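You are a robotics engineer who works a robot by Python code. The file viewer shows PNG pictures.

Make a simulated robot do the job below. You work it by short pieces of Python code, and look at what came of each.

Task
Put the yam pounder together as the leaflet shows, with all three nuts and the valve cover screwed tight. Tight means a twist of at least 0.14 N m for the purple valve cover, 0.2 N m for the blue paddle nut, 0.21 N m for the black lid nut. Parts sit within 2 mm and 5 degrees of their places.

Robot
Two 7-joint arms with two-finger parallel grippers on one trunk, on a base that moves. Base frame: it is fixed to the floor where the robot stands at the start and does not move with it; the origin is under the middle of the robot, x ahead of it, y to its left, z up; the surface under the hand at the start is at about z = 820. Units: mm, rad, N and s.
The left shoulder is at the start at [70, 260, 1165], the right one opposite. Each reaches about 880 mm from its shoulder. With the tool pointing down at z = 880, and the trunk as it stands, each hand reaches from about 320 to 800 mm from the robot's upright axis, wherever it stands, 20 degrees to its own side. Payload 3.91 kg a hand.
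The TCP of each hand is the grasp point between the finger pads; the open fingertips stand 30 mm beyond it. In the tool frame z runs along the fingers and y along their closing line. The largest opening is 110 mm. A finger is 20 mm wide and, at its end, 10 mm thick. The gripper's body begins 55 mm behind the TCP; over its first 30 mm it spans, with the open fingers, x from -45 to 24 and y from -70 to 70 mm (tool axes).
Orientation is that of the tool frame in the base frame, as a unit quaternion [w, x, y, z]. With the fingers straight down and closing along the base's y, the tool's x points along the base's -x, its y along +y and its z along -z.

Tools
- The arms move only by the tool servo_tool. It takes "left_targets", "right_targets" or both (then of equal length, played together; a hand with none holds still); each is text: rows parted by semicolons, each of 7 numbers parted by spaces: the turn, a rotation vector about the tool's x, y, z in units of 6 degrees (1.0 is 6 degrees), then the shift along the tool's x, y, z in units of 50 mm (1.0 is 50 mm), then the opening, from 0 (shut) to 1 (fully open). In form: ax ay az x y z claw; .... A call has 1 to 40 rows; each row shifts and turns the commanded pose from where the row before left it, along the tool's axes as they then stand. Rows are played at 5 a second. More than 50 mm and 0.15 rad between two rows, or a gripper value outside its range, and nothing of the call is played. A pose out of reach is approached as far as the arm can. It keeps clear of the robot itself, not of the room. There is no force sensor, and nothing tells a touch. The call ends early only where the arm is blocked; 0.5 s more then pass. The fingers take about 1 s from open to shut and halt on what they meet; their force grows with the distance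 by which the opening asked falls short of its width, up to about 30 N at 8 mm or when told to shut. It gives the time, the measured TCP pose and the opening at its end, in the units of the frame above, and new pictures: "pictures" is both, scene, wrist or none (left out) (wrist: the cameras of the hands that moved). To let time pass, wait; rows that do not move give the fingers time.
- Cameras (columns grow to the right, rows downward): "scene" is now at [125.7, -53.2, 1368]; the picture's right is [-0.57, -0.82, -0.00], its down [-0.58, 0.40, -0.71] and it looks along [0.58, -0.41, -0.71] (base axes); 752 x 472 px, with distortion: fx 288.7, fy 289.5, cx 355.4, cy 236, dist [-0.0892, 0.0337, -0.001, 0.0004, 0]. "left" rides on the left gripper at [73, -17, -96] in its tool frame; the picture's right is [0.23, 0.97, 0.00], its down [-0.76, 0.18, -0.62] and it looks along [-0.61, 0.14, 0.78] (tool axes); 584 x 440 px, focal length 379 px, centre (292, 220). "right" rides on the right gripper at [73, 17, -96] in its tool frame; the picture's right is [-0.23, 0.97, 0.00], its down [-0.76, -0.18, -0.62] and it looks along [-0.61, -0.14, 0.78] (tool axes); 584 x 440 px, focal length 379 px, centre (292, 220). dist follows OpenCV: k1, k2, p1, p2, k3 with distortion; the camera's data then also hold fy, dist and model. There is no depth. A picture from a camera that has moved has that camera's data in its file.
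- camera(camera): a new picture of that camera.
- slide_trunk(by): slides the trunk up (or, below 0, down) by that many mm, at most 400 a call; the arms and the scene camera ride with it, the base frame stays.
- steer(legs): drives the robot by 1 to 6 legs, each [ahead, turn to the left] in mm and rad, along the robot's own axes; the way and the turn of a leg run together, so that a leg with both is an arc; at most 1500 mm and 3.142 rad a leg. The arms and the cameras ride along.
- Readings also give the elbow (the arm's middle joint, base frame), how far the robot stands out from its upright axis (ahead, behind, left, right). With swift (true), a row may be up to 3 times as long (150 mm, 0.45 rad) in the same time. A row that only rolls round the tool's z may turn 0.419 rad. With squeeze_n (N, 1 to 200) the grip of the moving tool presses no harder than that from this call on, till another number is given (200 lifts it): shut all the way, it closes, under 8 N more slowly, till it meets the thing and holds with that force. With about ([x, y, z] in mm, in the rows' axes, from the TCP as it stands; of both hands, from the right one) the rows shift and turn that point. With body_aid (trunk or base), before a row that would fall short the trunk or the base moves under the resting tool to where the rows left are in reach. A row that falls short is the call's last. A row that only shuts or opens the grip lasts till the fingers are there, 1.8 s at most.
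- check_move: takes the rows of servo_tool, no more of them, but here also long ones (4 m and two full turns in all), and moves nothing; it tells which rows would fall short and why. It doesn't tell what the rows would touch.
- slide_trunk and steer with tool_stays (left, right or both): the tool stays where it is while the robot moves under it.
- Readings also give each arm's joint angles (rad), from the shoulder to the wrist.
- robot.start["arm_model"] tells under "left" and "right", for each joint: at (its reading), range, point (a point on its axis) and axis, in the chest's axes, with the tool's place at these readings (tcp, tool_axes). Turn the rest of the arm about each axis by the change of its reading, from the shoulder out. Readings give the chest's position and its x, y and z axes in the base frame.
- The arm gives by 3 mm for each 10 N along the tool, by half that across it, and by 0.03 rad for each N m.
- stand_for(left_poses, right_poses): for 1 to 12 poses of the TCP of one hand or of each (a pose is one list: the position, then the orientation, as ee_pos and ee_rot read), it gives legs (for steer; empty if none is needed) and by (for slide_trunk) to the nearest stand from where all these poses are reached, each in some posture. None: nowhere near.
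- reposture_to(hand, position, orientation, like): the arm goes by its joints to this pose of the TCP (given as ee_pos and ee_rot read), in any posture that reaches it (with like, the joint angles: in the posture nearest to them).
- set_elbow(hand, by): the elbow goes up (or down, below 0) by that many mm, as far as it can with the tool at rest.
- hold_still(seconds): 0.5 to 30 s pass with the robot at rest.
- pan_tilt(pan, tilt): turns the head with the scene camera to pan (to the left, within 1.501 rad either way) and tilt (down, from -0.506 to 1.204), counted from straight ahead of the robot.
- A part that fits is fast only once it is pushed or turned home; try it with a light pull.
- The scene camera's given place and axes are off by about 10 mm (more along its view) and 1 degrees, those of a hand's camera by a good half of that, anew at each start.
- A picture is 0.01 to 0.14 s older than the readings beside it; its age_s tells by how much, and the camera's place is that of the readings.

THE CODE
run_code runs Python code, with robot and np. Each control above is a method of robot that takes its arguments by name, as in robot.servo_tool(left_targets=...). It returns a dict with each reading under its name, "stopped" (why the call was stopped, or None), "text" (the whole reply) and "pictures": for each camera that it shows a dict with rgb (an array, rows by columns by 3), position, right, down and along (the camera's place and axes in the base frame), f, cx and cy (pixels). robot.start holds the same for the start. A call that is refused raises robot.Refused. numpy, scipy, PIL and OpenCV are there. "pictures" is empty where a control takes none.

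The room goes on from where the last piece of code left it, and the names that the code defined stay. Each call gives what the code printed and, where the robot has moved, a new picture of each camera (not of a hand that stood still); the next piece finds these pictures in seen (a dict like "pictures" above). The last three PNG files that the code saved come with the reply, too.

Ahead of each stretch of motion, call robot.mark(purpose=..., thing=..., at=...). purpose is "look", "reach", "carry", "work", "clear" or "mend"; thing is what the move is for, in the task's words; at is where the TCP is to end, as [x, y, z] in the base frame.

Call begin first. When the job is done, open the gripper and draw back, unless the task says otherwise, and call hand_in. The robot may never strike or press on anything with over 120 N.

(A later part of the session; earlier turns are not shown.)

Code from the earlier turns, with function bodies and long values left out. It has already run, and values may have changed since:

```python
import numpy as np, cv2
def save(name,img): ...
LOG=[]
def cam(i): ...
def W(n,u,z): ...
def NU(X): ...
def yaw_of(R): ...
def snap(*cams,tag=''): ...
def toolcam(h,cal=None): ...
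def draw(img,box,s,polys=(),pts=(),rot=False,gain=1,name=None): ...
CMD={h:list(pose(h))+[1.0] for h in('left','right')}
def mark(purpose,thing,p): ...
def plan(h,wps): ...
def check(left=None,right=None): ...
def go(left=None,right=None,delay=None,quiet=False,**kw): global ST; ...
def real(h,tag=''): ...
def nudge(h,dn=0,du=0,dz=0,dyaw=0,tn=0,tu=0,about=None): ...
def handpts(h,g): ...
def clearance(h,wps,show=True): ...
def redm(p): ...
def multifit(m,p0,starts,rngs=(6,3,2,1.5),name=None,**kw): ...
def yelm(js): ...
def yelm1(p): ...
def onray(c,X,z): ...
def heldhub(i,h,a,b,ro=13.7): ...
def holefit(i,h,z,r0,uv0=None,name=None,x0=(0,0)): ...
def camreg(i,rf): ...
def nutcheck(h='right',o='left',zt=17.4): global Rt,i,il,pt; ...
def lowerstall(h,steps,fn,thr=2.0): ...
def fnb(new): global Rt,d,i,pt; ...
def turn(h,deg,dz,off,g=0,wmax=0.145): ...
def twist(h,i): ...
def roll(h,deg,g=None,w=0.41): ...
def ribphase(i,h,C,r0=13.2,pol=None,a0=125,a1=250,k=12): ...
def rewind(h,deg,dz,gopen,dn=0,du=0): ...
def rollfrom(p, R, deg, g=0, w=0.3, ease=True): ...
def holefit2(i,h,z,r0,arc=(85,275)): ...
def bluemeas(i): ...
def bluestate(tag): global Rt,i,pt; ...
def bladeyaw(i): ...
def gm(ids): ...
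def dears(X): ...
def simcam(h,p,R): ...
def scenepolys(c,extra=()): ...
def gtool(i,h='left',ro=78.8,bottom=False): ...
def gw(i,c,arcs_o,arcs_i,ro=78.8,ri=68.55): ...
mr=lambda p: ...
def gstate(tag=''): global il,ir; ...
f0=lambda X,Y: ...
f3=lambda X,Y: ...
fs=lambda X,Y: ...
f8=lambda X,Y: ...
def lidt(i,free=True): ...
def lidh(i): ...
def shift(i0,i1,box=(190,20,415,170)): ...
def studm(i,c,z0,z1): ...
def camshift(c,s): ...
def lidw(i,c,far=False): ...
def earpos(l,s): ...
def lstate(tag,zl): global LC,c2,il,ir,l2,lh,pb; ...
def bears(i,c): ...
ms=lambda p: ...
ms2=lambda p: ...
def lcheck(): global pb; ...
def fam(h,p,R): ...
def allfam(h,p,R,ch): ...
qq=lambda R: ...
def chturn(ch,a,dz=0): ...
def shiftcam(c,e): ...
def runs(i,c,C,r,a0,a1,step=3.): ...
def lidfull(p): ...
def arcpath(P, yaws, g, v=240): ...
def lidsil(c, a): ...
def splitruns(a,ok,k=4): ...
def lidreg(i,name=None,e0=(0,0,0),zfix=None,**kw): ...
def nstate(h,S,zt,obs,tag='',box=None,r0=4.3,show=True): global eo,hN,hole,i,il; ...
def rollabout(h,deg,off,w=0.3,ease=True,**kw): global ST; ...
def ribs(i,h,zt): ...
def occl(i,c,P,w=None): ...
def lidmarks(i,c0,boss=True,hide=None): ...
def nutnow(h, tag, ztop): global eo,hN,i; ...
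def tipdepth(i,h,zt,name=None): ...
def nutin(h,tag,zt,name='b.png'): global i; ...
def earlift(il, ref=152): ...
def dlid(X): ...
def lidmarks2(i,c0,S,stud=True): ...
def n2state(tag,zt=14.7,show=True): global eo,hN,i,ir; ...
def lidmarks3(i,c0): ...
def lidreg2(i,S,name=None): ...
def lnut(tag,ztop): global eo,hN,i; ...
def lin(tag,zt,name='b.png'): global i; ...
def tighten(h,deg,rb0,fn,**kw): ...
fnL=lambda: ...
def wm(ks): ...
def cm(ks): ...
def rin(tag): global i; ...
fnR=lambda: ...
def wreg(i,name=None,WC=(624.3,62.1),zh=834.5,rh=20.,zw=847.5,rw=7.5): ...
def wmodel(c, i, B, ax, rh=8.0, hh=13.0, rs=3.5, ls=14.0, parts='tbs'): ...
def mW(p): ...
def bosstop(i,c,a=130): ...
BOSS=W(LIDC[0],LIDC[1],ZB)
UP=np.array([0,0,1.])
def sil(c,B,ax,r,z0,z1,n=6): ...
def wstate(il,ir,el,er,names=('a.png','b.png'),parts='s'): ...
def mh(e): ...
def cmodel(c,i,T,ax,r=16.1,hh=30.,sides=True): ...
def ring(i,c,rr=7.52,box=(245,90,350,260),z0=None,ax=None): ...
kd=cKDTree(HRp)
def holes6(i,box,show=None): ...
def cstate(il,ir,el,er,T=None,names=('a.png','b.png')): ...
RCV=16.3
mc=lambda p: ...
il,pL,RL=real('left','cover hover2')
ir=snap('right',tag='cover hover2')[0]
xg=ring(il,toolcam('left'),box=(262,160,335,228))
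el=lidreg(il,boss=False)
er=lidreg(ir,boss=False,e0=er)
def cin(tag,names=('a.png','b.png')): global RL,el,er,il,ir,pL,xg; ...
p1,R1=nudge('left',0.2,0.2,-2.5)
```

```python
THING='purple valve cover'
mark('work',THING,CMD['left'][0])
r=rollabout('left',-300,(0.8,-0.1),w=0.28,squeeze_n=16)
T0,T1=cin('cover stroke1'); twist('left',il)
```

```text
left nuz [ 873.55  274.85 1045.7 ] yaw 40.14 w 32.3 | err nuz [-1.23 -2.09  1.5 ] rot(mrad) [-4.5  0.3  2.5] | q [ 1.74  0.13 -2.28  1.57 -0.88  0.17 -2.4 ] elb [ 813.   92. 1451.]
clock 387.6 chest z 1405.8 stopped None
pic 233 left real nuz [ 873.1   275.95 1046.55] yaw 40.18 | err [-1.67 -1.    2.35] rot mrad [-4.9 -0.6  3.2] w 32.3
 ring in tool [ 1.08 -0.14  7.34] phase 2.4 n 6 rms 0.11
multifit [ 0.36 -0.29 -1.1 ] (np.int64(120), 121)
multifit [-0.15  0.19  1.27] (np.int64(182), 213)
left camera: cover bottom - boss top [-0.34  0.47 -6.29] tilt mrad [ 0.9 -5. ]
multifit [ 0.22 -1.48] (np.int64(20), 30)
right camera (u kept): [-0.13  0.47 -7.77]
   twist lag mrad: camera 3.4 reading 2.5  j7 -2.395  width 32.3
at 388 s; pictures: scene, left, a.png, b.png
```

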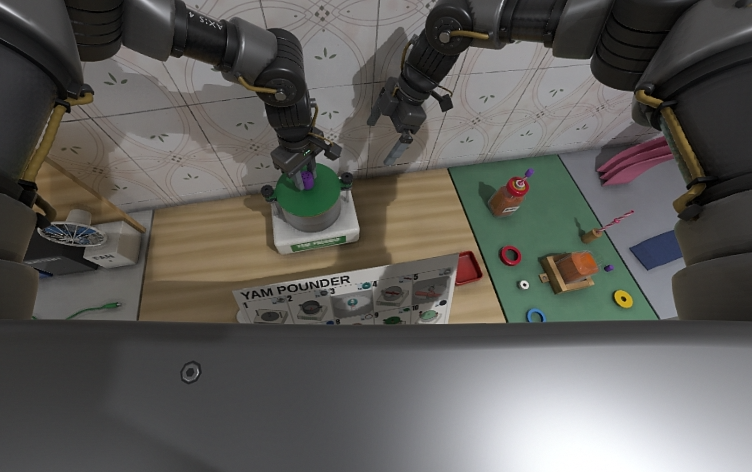

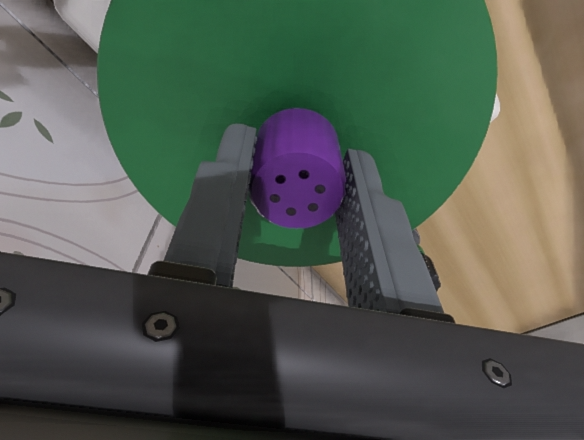

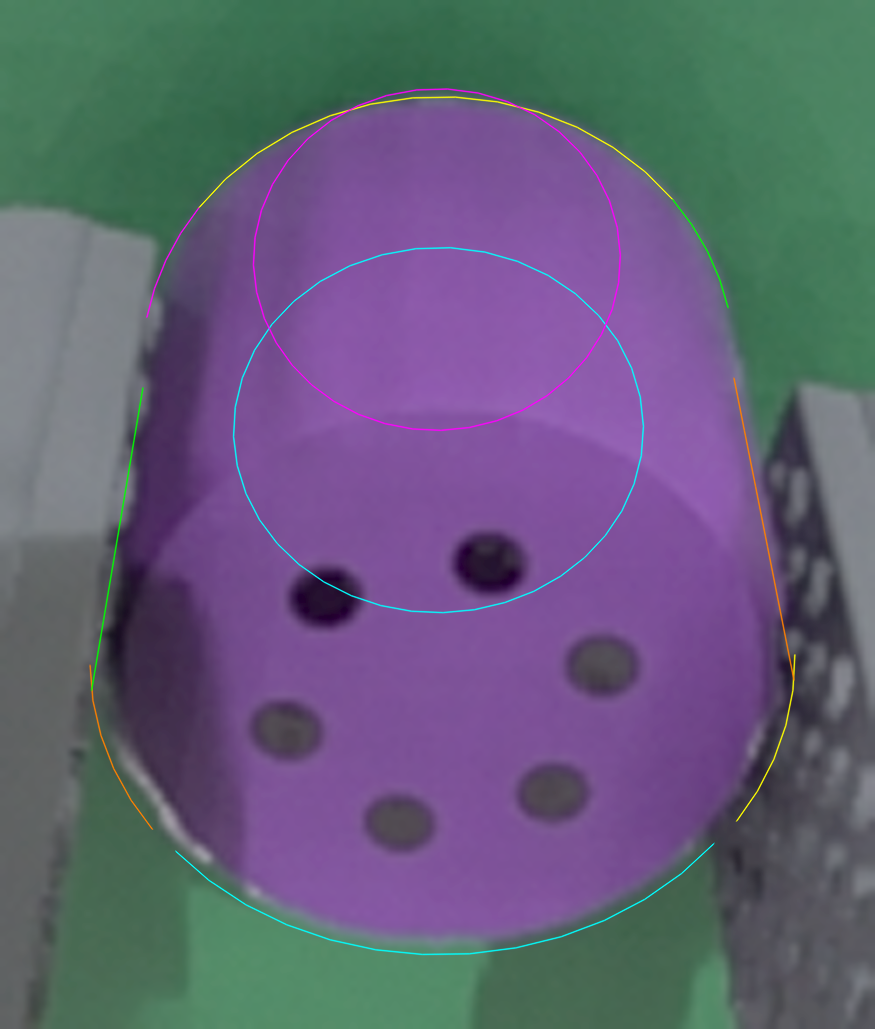

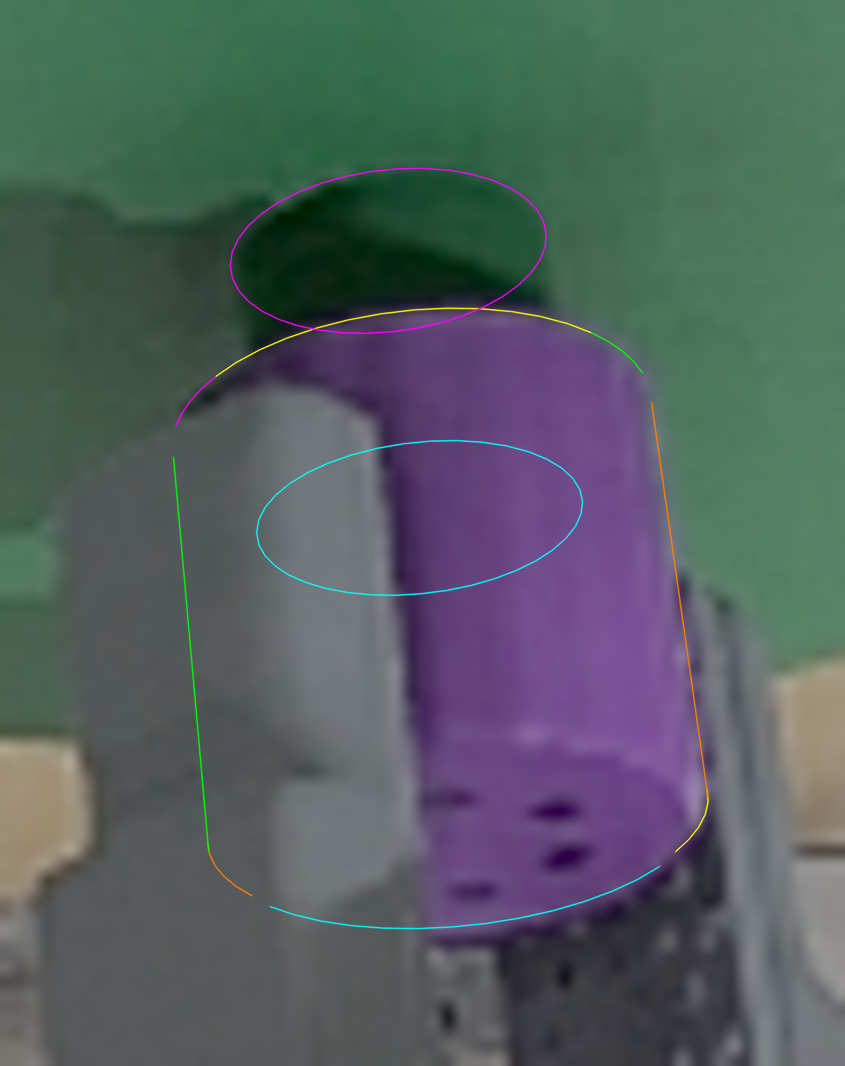

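```python
p,R,g=CMD['left']; o=NU(R@np.array([0.8,-0.1,0])); print(NU(p),o)
w,p1,R1=rewind('left',300,-0.5,0.39,dn=o[0],du=o[1])
mark('work',THING,p1)
print(len(plan('left',w+rollfrom(p1,R1,-300))))
go(left=w+rollfrom(p1,R1,-300),squeeze_n=16)
T0,T1=cin('cover stroke2',names=(None,'b.png')); twist('left',il)
```

```text
[ 874.78  276.95 1044.2 ] [-0.55  0.59  0.  ]
36
left nuz [ 873.71  276.18 1041.8 ] yaw 40.16 w 32.2 | err nuz [-0.52 -1.36 -1.9 ] rot(mrad) [0.  0.  2.9] | q [ 1.71  0.14 -2.24  1.55 -0.93  0.15 -2.42] elb [ 815.   90. 1444.]
clock 396.2 chest z 1408.7 stopped None
pic 235 left real nuz [ 874.01  275.48 1040.16] yaw 40.12 | err [-0.22 -2.06 -3.54] rot mrad [-0.3 -2.3  2. ] w 32.2
 ring in tool [ 1.06 -0.05  4.7 ] phase 2.3 n 6 rms 0.11
multifit [-0.37  0.54  1.38] (np.int64(119), 120)
multifit [-1.44 -0.2  -0.43] (np.int64(178), 213)
left camera: cover bottom - boss top [-0.09  0.11 -8.19] tilt mrad [ 2.8 -0.3]
multifit [-0.09 -1.56] (np.int64(20), 30)
right camera (u kept): [-0.18  0.11 -9.75]
   twist lag mrad: camera 1.8 reading 2.9  j7 -2.419  width 32.2
at 396 s; pictures: scene, left, b.png
```

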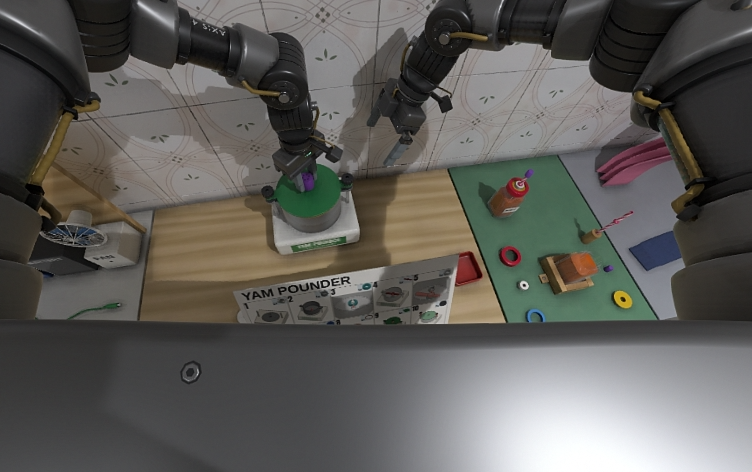

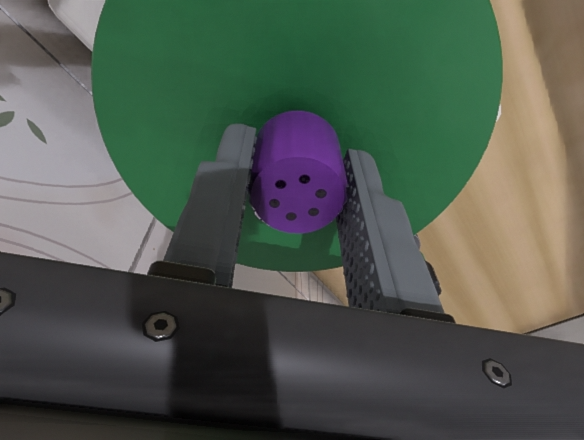

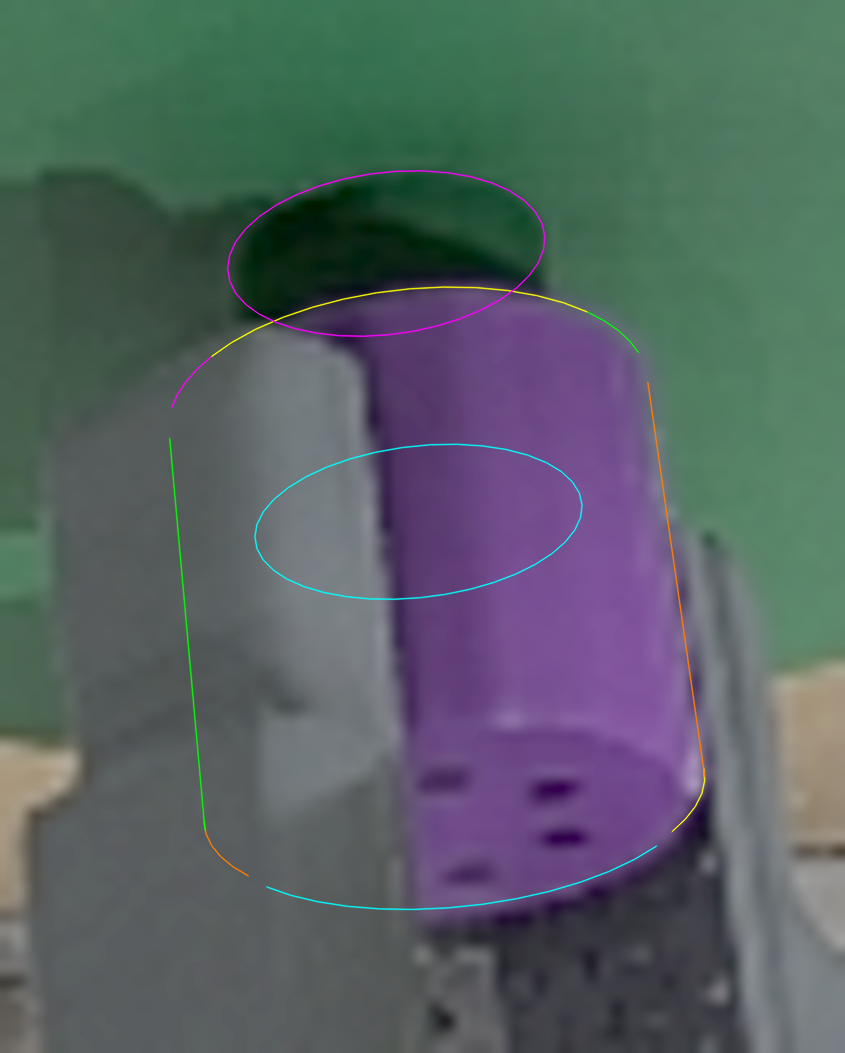

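```python
w,p1,R1=rewind('left',300,-1.8,0.39)
mark('work',THING,p1)
go(left=w+rollfrom(p1,R1,-300),squeeze_n=16)
T0,T1=cin('cover stroke3',names=(None,'b.png')); twist('left',il)
```

```text
left nuz [ 873.79  275.51 1039.7 ] yaw 39.92 w 32.5 | err nuz [-0.44 -2.03 -2.2 ] rot(mrad) [-1.  -1.7 -1.4] | q [ 1.73  0.13 -2.27  1.56 -0.89  0.17 -2.4 ] elb [ 813.   95. 1446.]
clock 405.2 chest z 1405.6 stopped None
pic 237 left real nuz [ 874.1   276.3  1040.11] yaw 39.85 | err [-0.13 -1.24 -1.79] rot mrad [-2.  -3.1 -2.6] w 32.5
 ring in tool [ 0.8  -0.02  5.03] phase 2.3 n 6 rms 0.09
multifit [-0.65 -0.52 -0.45] (np.int64(121), 122)
multifit [-1.22  0.21 -0.22] (np.int64(183), 213)
left camera: cover bottom - boss top [-0.13  0.12 -9.89] tilt mrad [ 3.4 -2.2]
multifit [-0.05 -1.42] (np.int64(20), 30)
right camera (u kept): [ -0.17   0.12 -11.31]
   twist lag mrad: camera -2.9 reading -1.4  j7 -2.405  width 32.5
at 405 s; pictures: scene, b.png
```

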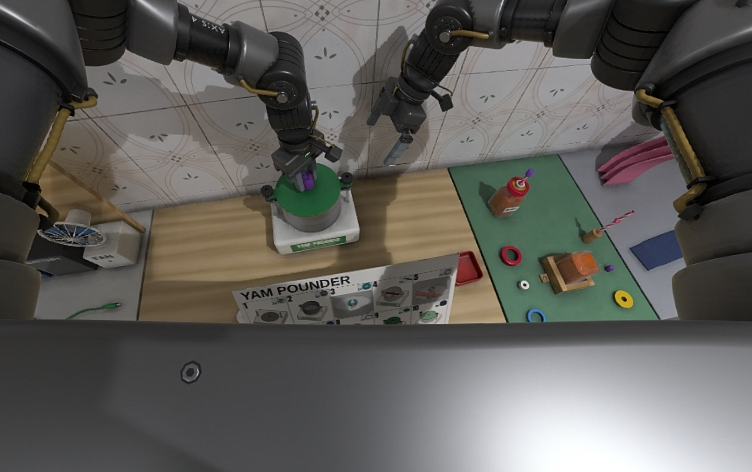

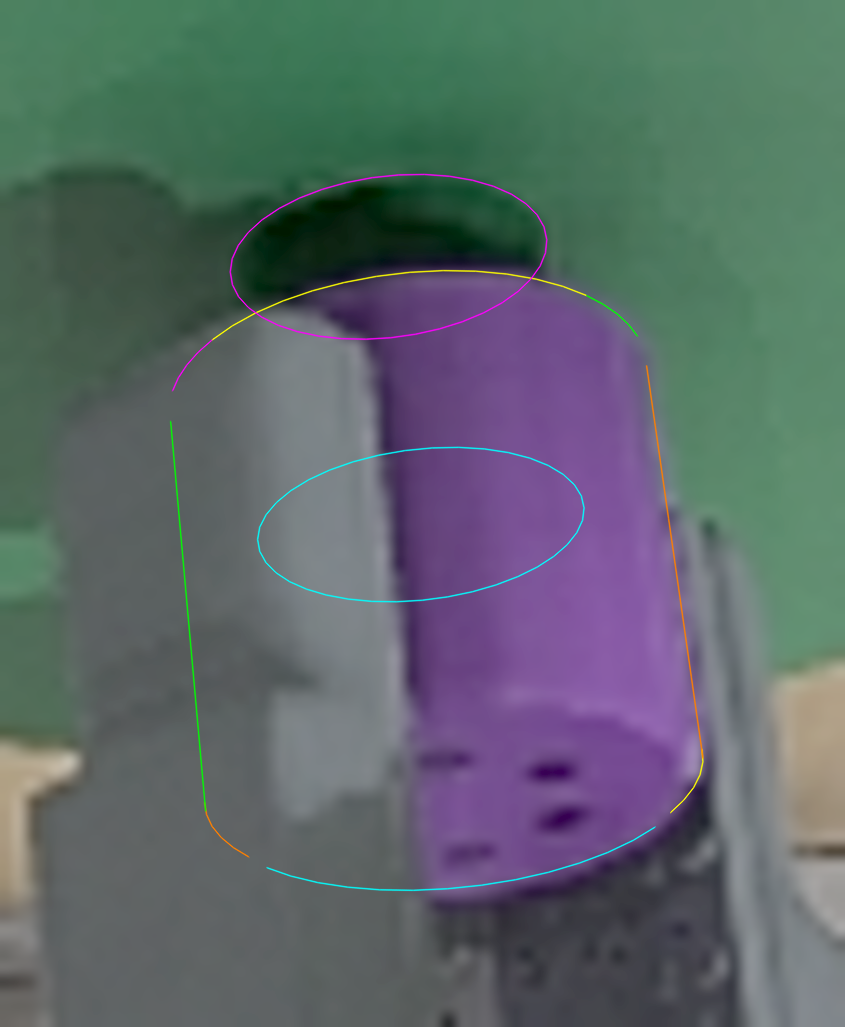

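```python
ph0=xg[3]
w,p1,R1=rewind('left',300,-1.5,0.39)
mark('work',THING,p1)
go(left=w+rollfrom(p1,R1,-105),squeeze_n=16)
T0,T1=cin('cover stroke4a',names=(None,'b.png')); twist('left',il)
print('phase change',xg[3]-ph0)
```

```text
left nuz [ 873.58  277.29 1038.1 ] yaw -125.45 w 32.4 | err nuz [-0.64 -0.25 -2.3 ] rot(mrad) [-1.2 -1.6 -7.9] | q [ 1.63  0.18 -2.1   1.52 -1.05  0.09  0.91] elb [ 816.   75. 1416.]
clock 411.6 chest z 1410.5 stopped None
pic 239 left real nuz [ 873.35  276.85 1038.95] yaw -125.39 | err [-0.88 -0.69 -1.45] rot mrad [-0.4  0.9 -6.7] w 32.4
 ring in tool [ 0.63 -0.08  4.26] phase 2.2 n 6 rms 0.11
multifit [-0.46 -0.27 -0.77] (np.int64(119), 120)
multifit [-0.97  0.78 -0.38] (np.int64(178), 213)
left camera: cover bottom - boss top [  0.12  -0.4  -10.48] tilt mrad [-1.5 -0.1]
multifit [-0.42 -1.58] (np.int64(28), 30)
right camera (u kept): [ -0.3   -0.4  -12.07]
   twist lag mrad: camera -6.4 reading -7.9  j7 0.911  width 32.4
phase change -0.11666650413681845
at 412 s; pictures: scene, left, b.png
```

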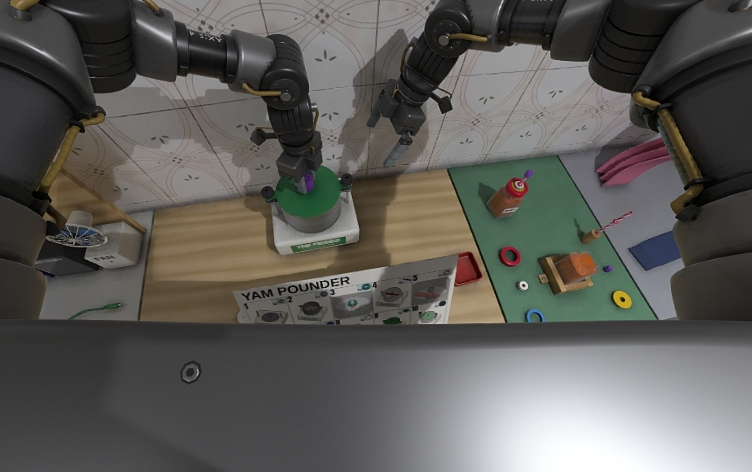

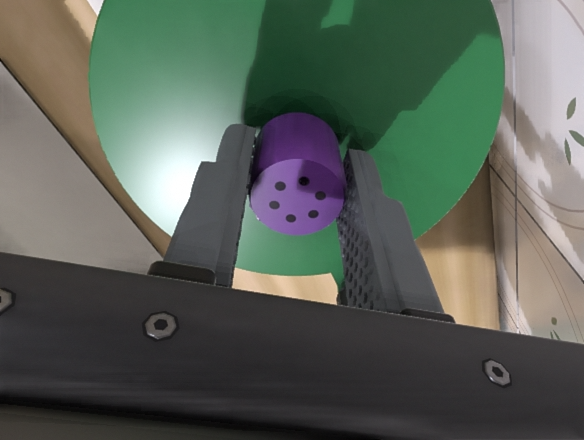

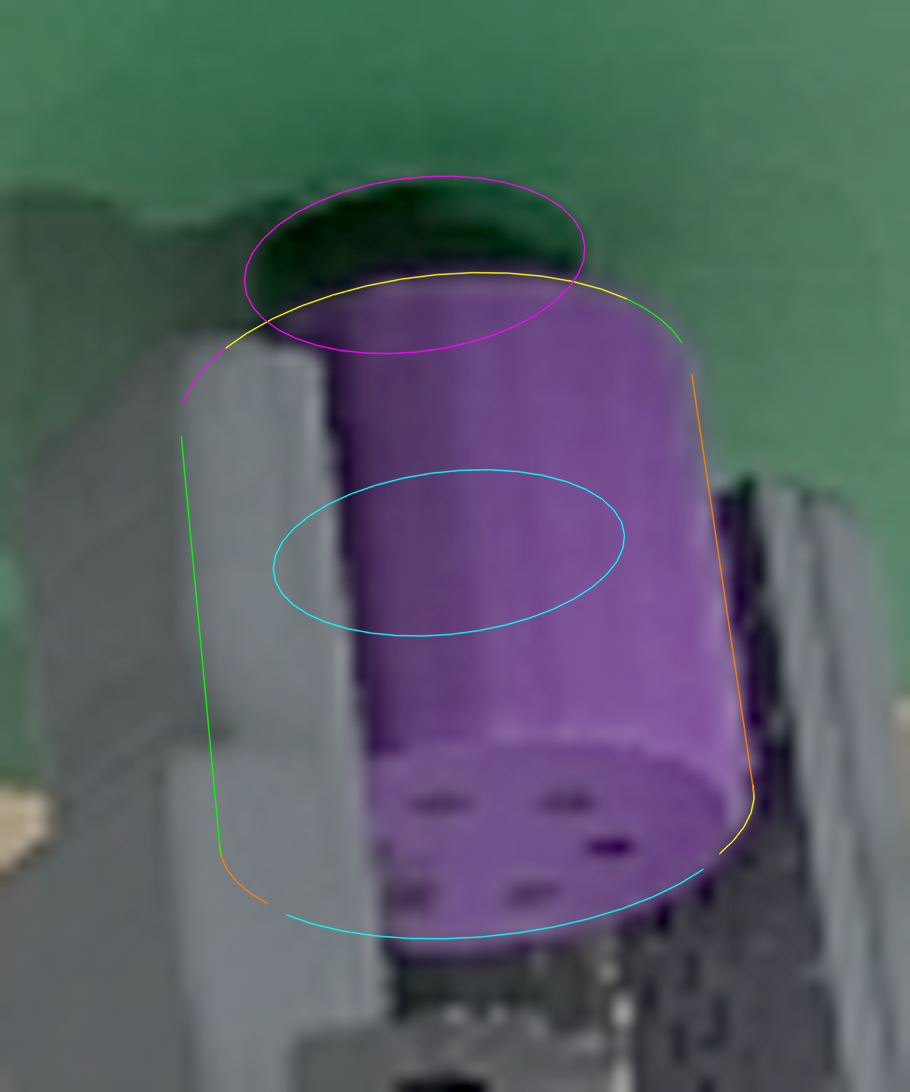

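```python
p,R,g=CMD['left']; ph0=xg[3]
mark('work',THING,p)
go(left=rollfrom(p,R,-100),squeeze_n=16)
T0,T1=cin('cover stroke4b',names=(None,'b.png')); twist('left',il)
print('phase change',xg[3]-ph0)
```

```text
left nuz [ 873.23  276.03 1039.1 ] yaw 134.90 w 32.2 | err nuz [-0.99 -1.51 -1.3 ] rot(mrad) [-3.9 -0.9 -1.7] | q [ 1.71  0.14 -2.24  1.55 -0.92  0.15 -0.76] elb [ 819.   89. 1441.]
clock 413.6 chest z 1408.4 stopped None
pic 241 left real nuz [ 873.72  276.05 1038.44] yaw 134.91 | err [-0.5  -1.49 -1.96] rot mrad [-3.9 -1.7 -1.6] w 32.2
 ring in tool [-0.58 -0.03  5.02] phase 37.3 n 6 rms 0.12
multifit [-0.08  0.83  0.37] (np.int64(99), 118)
multifit [-1.09  1.05 -0.19] (np.int64(176), 213)
left camera: cover bottom - boss top [  0.23   0.11 -11.  ] tilt mrad [ 1.9 -3.9]
multifit [-0.8  -1.33] (np.int64(19), 30)
right camera (u kept): [ -0.57   0.11 -12.33]
   twist lag mrad: camera -1.5 reading -1.7  j7 -0.764  width 32.2
phase change 35.10332701934806
at 414 s; pictures: scene, left, b.png
```

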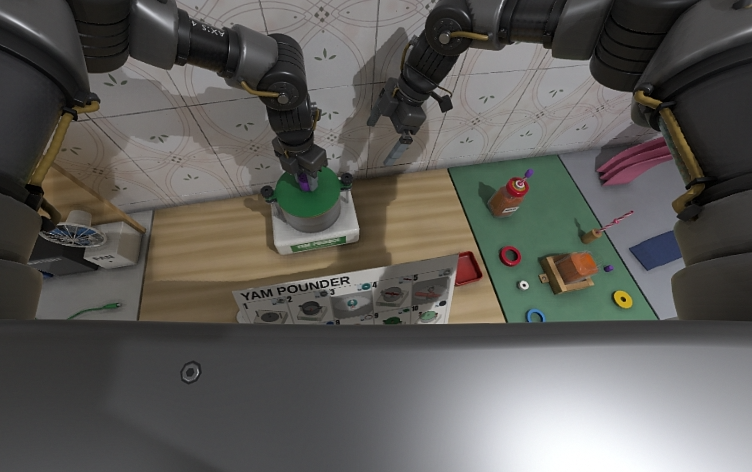

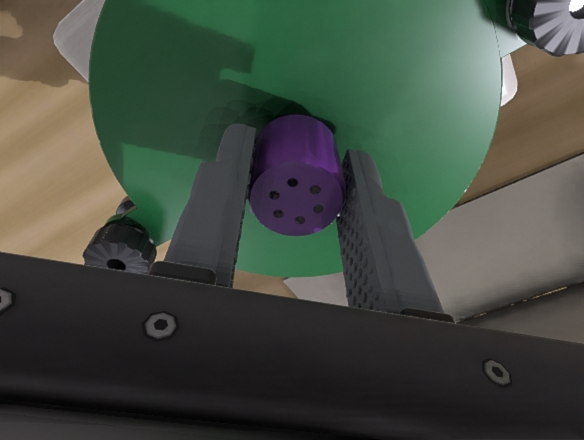

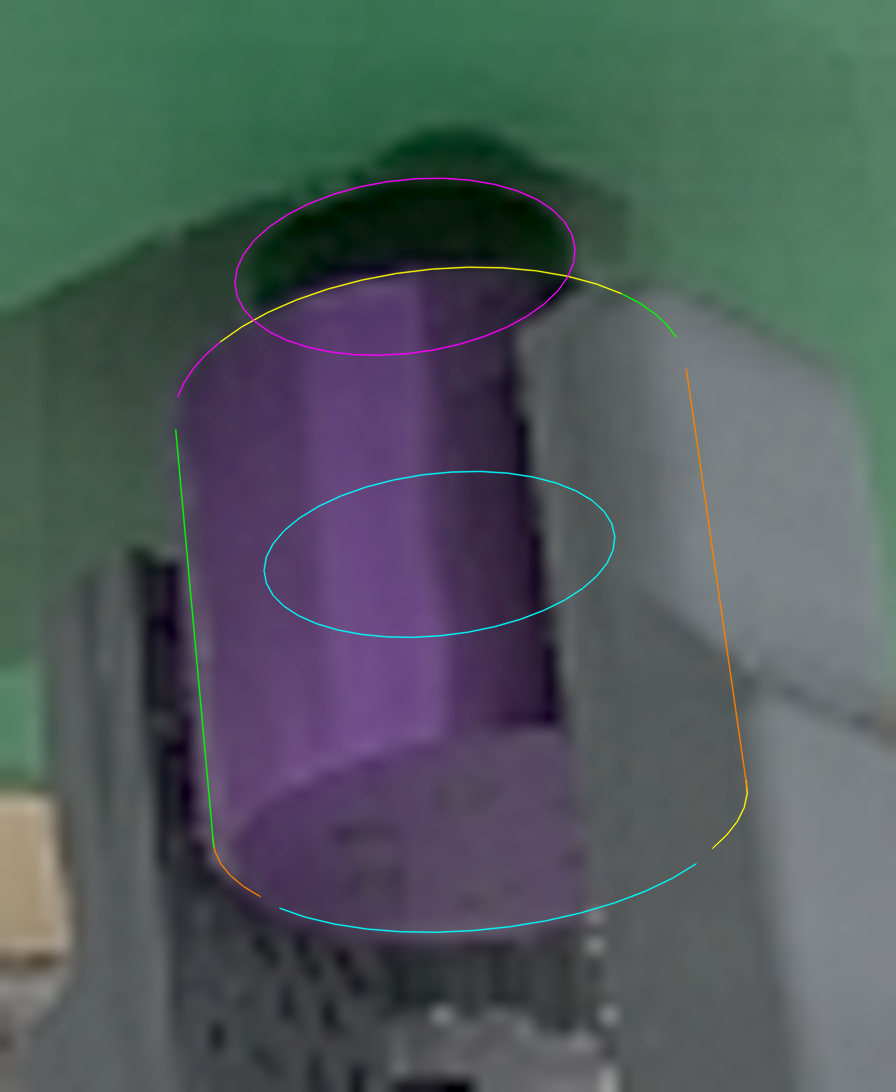

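```python
def ctight(deg,first=False):
    p,R,g=CMD['left']; ph0=xg[3]; mark('work',THING,p)
    go(left=([(None,None,0)] if first else [])+rollfrom(p,R,-deg,w=0.075,ease=False),squeeze_n=200,quiet=True)
    cin('cover tighten',names=(None,'b.png')); twist('left',il)
    slip=(ph0-xg[3]+10)%60-10; print('turned %d slip %.1f followed %.1f'%(deg,slip,deg-slip))
ctight(16,True)
```

```text
pic 243 left real nuz [ 872.73  274.93 1038.3 ] yaw 118.99 | err [-1.49 -2.61 -2.1 ] rot mrad [ 0.7  1.  -0.2] w 31.6
 ring in tool [ 0.73 -0.01  5.19] phase 21.7 n 6 rms 0.11
multifit [-0.09  1.36  0.71] (np.int64(109), 120)
multifit [-0.87  1.06 -0.37] (np.int64(169), 213)
left camera: cover bottom - boss top [  0.16   0.34 -10.99] tilt mrad [-1.4  1.3]
multifit [-0.38 -1.04] (np.int64(28), 30)
right camera (u kept): [ -0.22   0.34 -12.03]
   twist lag mrad: camera 0.1 reading -1.4  j7 -1.051  width 31.6
turned 16 slip 15.6 followed 0.4
at 415 s; pictures: scene, left, b.png
```

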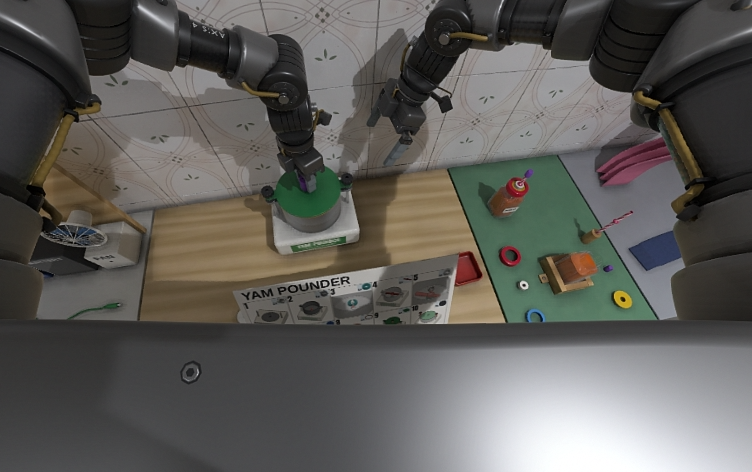

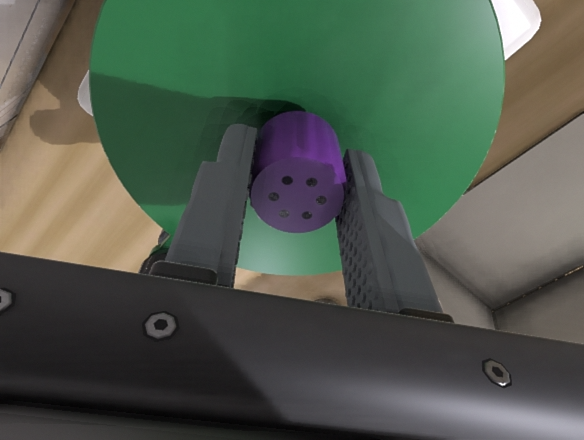

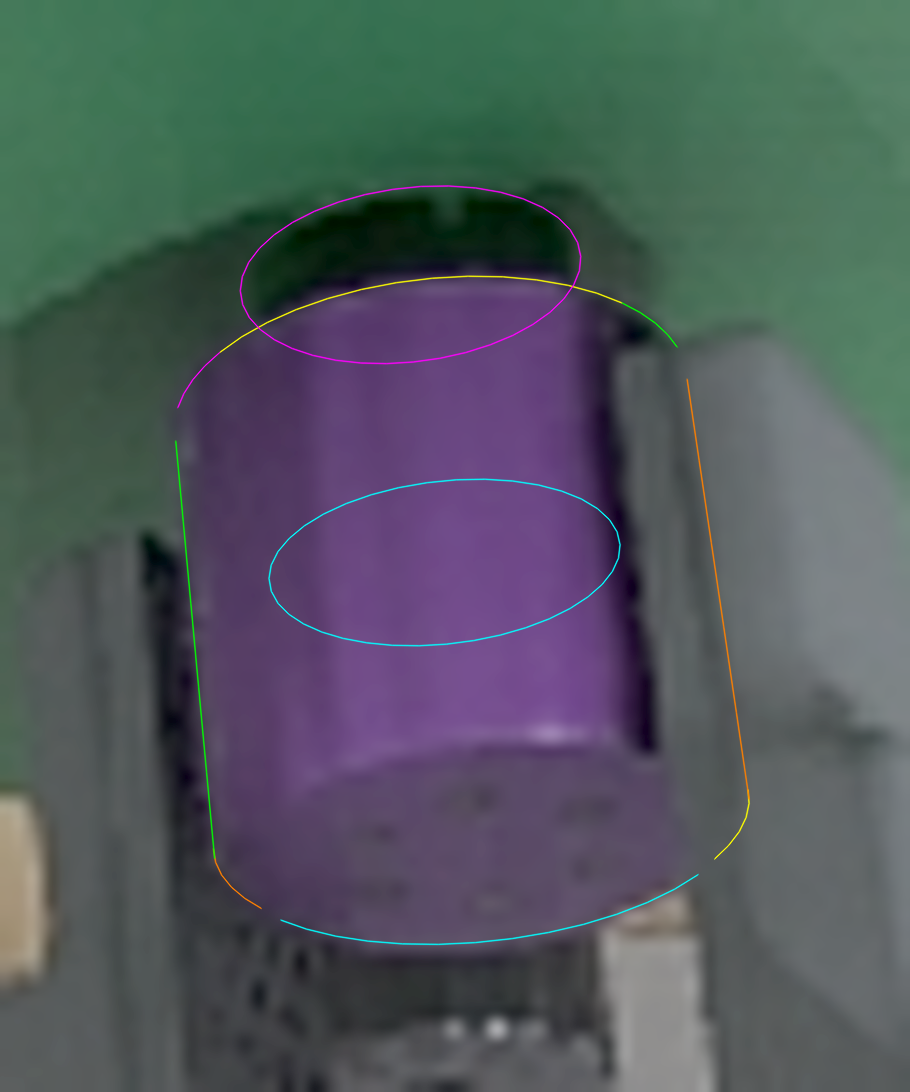

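```python
def cstep(deg):
    global xg,il
    p,R,g=CMD['left']; ph0=xg[3]; mark('work',THING,p)
    go(left=rollfrom(p,R,-deg,w=0.075,ease=False),quiet=True)
    il=snap('left',tag='cover step')[0]; xg=ring(il,toolcam('left'),box=(255,145,340,240)); twist('left',il)
    slip=(ph0-xg[3]+10)%60-10; print('turned %d slip %.1f followed %.1f'%(deg,slip,deg-slip))
for k in range(3): cstep(6)
```

```text
ring in tool [-0.44 -0.04  5.13] phase 16.1 n 6 rms 0.10
   twist lag mrad: camera 7.3 reading 7.0  j7 -1.140  width 31.2
turned 6 slip 5.6 followed 0.4
 ring in tool [-0.9  -0.05  5.02] phase 10.9 n 6 rms 0.11
   twist lag mrad: camera 17.7 reading 18.4  j7 -1.241  width 31.6
turned 6 slip 5.2 followed 0.8
 ring in tool [ 0.39 -0.02  5.36] phase 4.5 n 6 rms 0.16
   twist lag mrad: camera 9.1 reading 6.9  j7 -1.344  width 31.7
turned 6 slip 6.4 followed -0.4
at 417 s; pictures: scene, left
```

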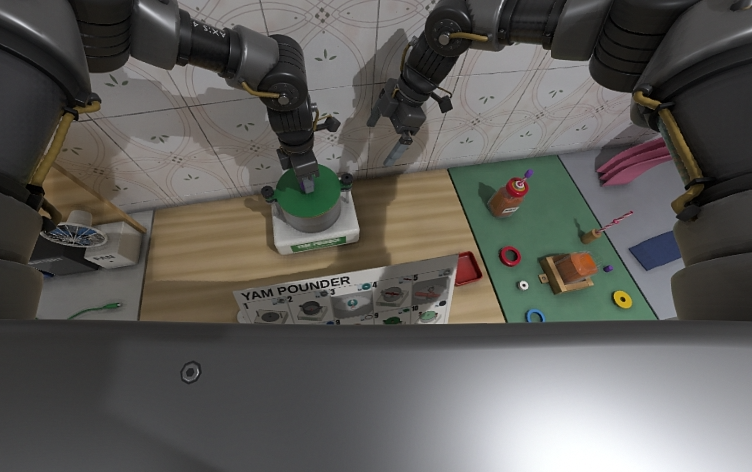

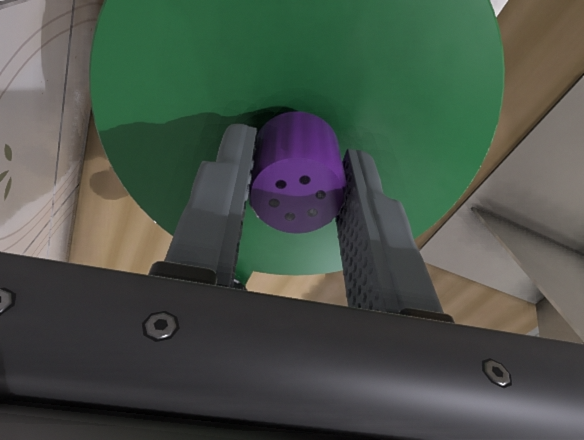

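```python
p,R,g=CMD['left']; print(NU(p),yaw_of(R))
PEND=W(850,150,1135)
wl=[(None,None,0.45),(p+W(0,0,30),R,0.55,150),(p+W(-3,-12,62),R,0.7,200),(PEND,R,0.9,220)]
o=clearance('left',wl); print(check(left=wl))
print('to right hand',min(kd.query(pp+handpts('left',gg)@RR.T)[0].min() for pp,RR,gg in plan('left',wl)))
print([(k,L['cam'],L.get('tag')) for k,L in enumerate(LOG) if 'leaf' in str(L.get('tag')) or k<14])
```

```text
[ 874.23  277.54 1040.4 ] 101.00000000000017
left 6 rows; clear: leaflet 179 arm 233 wall 61 studs 82 base 110 bowl 46 table 191 | joints 0.30 j7 1.62 ok 1 end q [ 1.96  0.48 -2.27  1.95 -0.98  0.15 -1.38]
every row is in reach
to right hand 57.28745169017377
[(0, 'scene', 'start'), (1, 'right', 'start'), (2, 'left', 'start'), (3, 'scene', 'high'), (4, 'left', 'high'), (5, 'right', 'high'), (6, 'scene', 'floor'), (7, 'scene', 'stance'), (8, 'left', 'stance'), (9, 'right', 'stance'), (10, 'right', 'above bowl'), (11, 'scene', 'above bowl'), (12, 'left', 'pregrasp bowl'), (13, 'right', 'pregrasp bowl')]
at 417 s; pictures: scene
```

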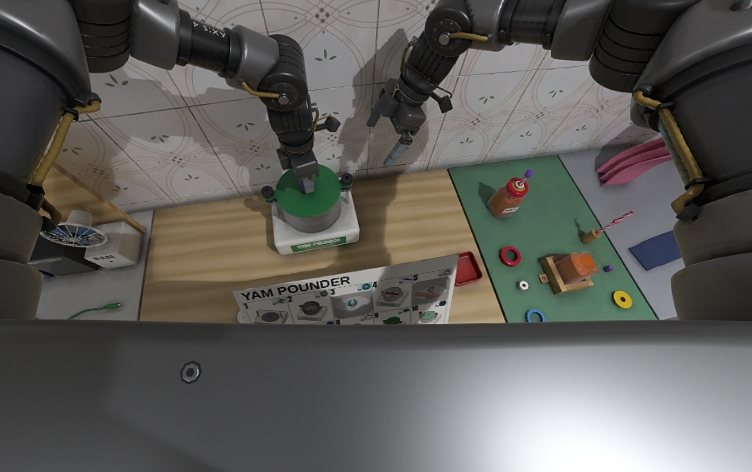

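```python
save('a.png',cv2.resize(LOG[0]['rgb'],None,fx=2,fy=2,interpolation=cv2.INTER_CUBIC))
save('b.png',np.hstack([cv2.resize(LOG[k]['rgb'],None,fx=1.6,fy=1.6,interpolation=cv2.INTER_CUBIC) for k in(1,2)]))
save('c.png',cv2.resize(LOG[7]['rgb'],None,fx=2,fy=2,interpolation=cv2.INTER_CUBIC))
```

```text
at 417 s; pictures: a.png, b.png, c.png
```

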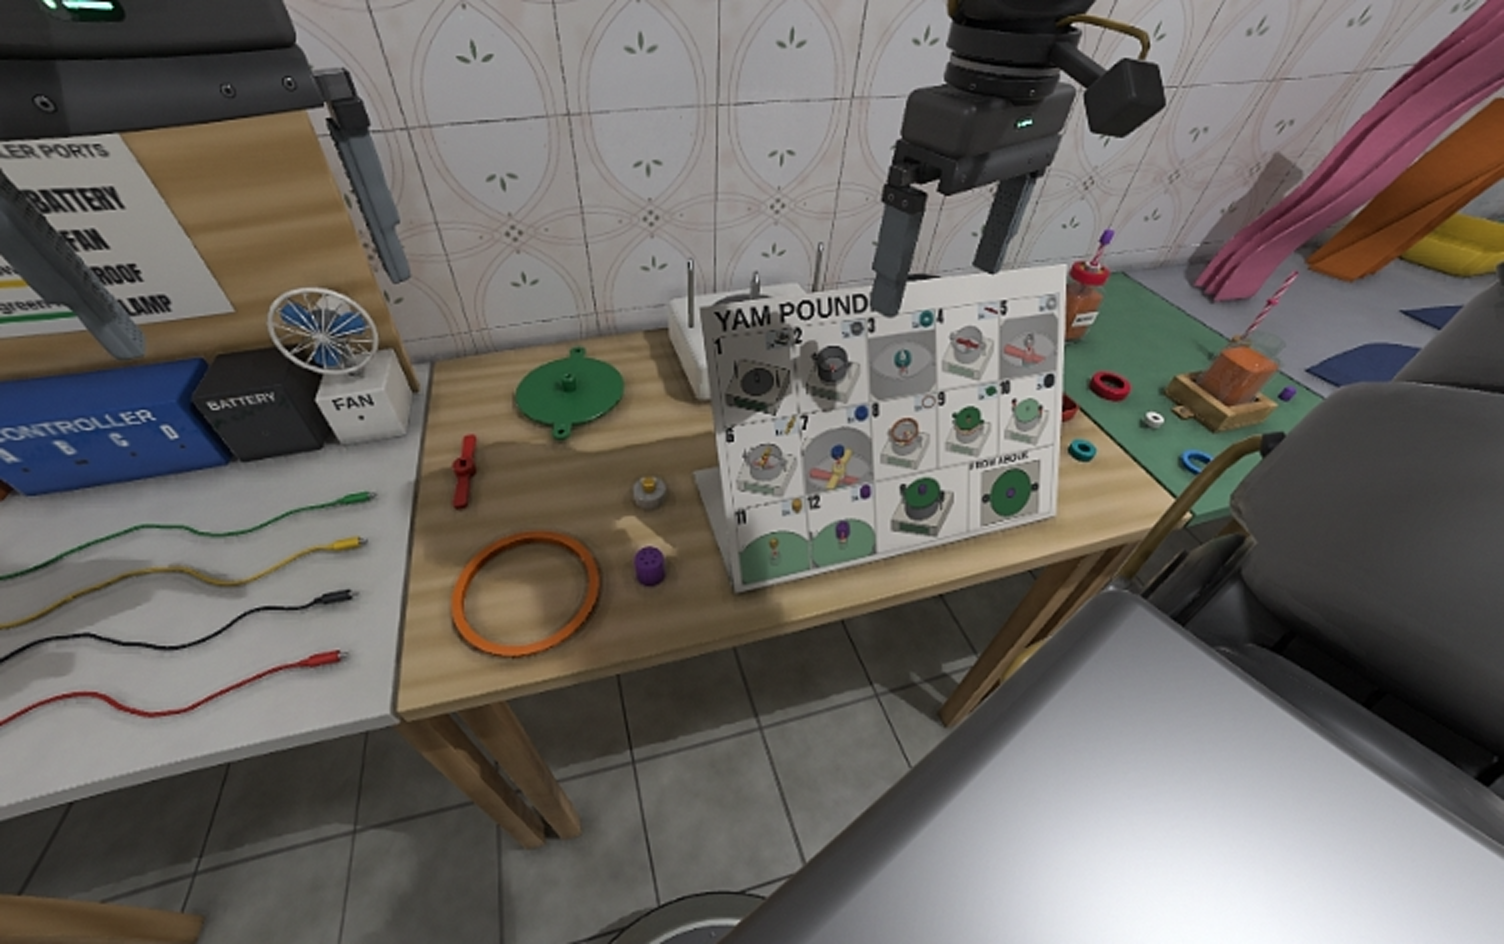

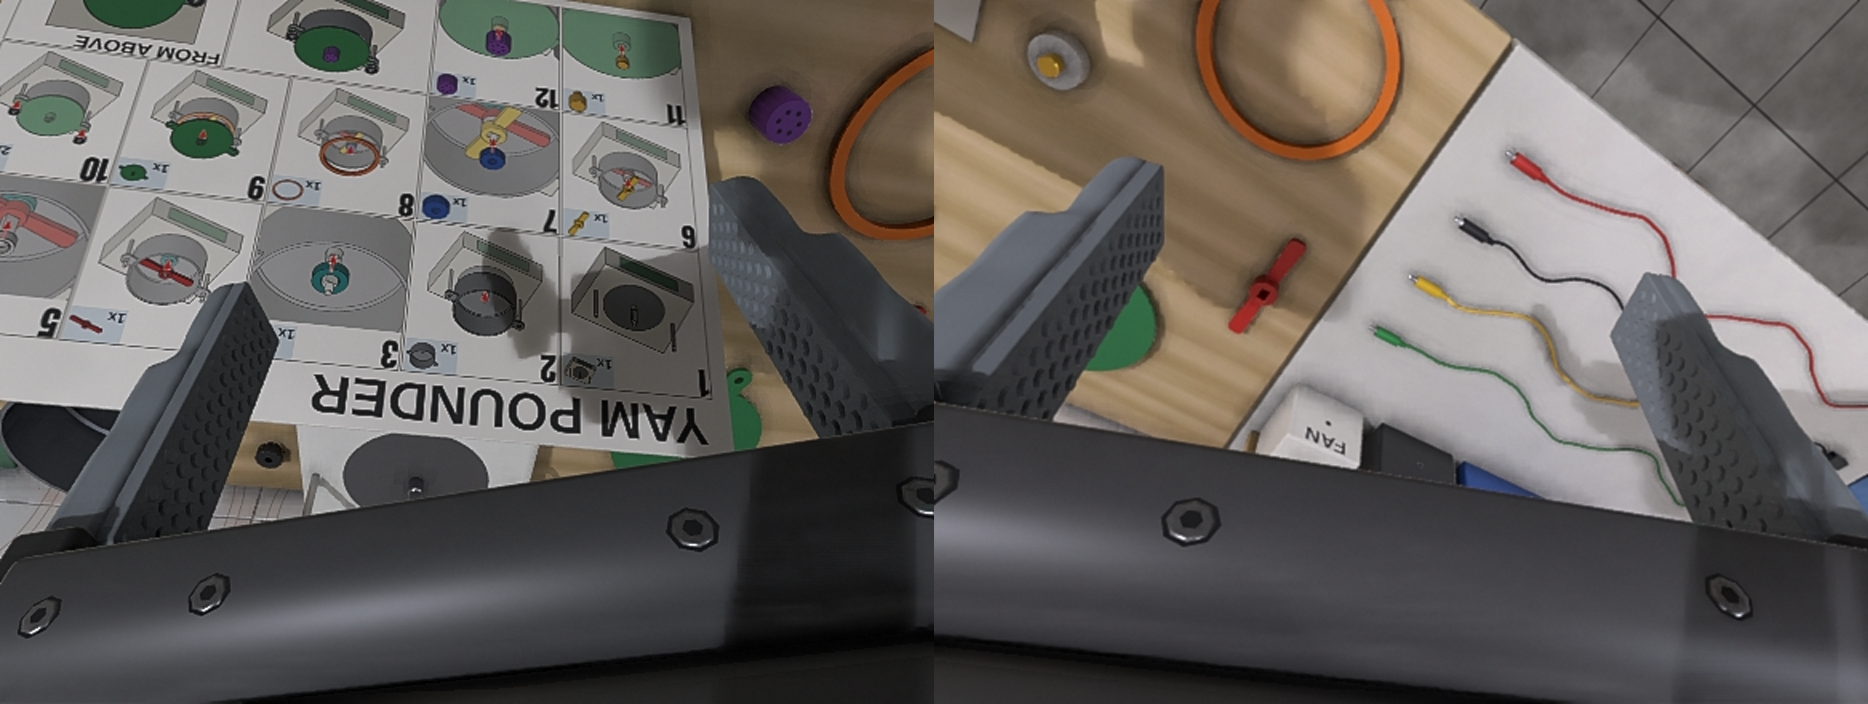

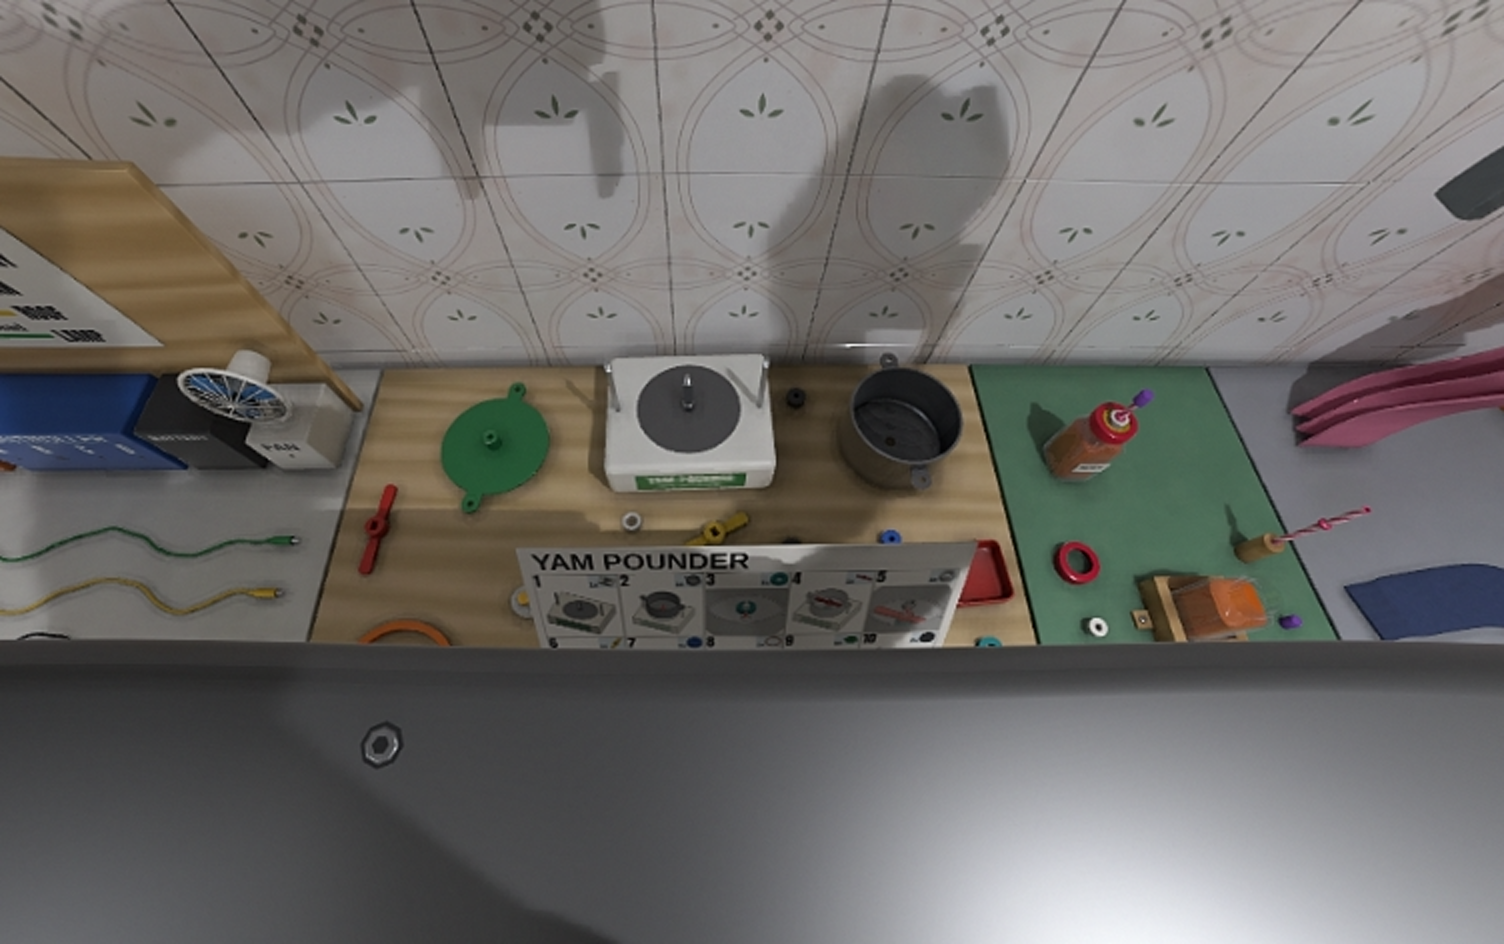

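```python
mark('clear',THING,PEND)
go(left=wl,squeeze_n=200)
ir,isn=snap('right','scene',tag='final')
er=lidreg(ir,boss=False,e0=er)
c=shiftcam(cam(ir),er)
def mk(p):
    Tt=BOSS+W(p[0],0,p[1]+31.6); v=np.array(c['position'])-Tt; a=v-UP*(v@UP); a/=np.linalg.norm(a); b=np.cross(UP,a); an=np.radians(np.linspace(-75,75,20))
    return [(ir,c,Tt-31.6*UP+RCV*(np.cos(an)[:,None]*a+np.sin(an)[:,None]*b),None)]+[(ir,c,L,None) for L in sil(c,Tt,UP,RCV,-30,-3,10)]
q=multifit(mk,[0,-12],[np.zeros(2)],rngs=(3,2,1.5),thr=1.5)
save('a.png',draw(LOG[ir]['rgb'],(200,0,470,290),4,gain=1.4,rot=True))
save('b.png',draw(LOG[isn]['rgb'],(220,130,400,280),6,gain=1.2))
```

```text
left nuz [ 850.78  146.18 1133.8 ] yaw 100.75 w 99.0 | err nuz [ 0.78 -3.82 -1.2 ] rot(mrad) [-4.5 -0.2 -4.3] | q [ 1.94  0.51 -2.2   1.94 -1.04  0.14 -1.41] elb [ 786.  -54. 1511.]
clock 419.5 chest z 1405.7 stopped None
multifit [-1.48 -0.39 -0.  ] (np.int64(177), 213)
multifit [ -0.48 -12.28] (np.int64(39), 40)
at 419 s; pictures: scene, left, a.png, b.png
```

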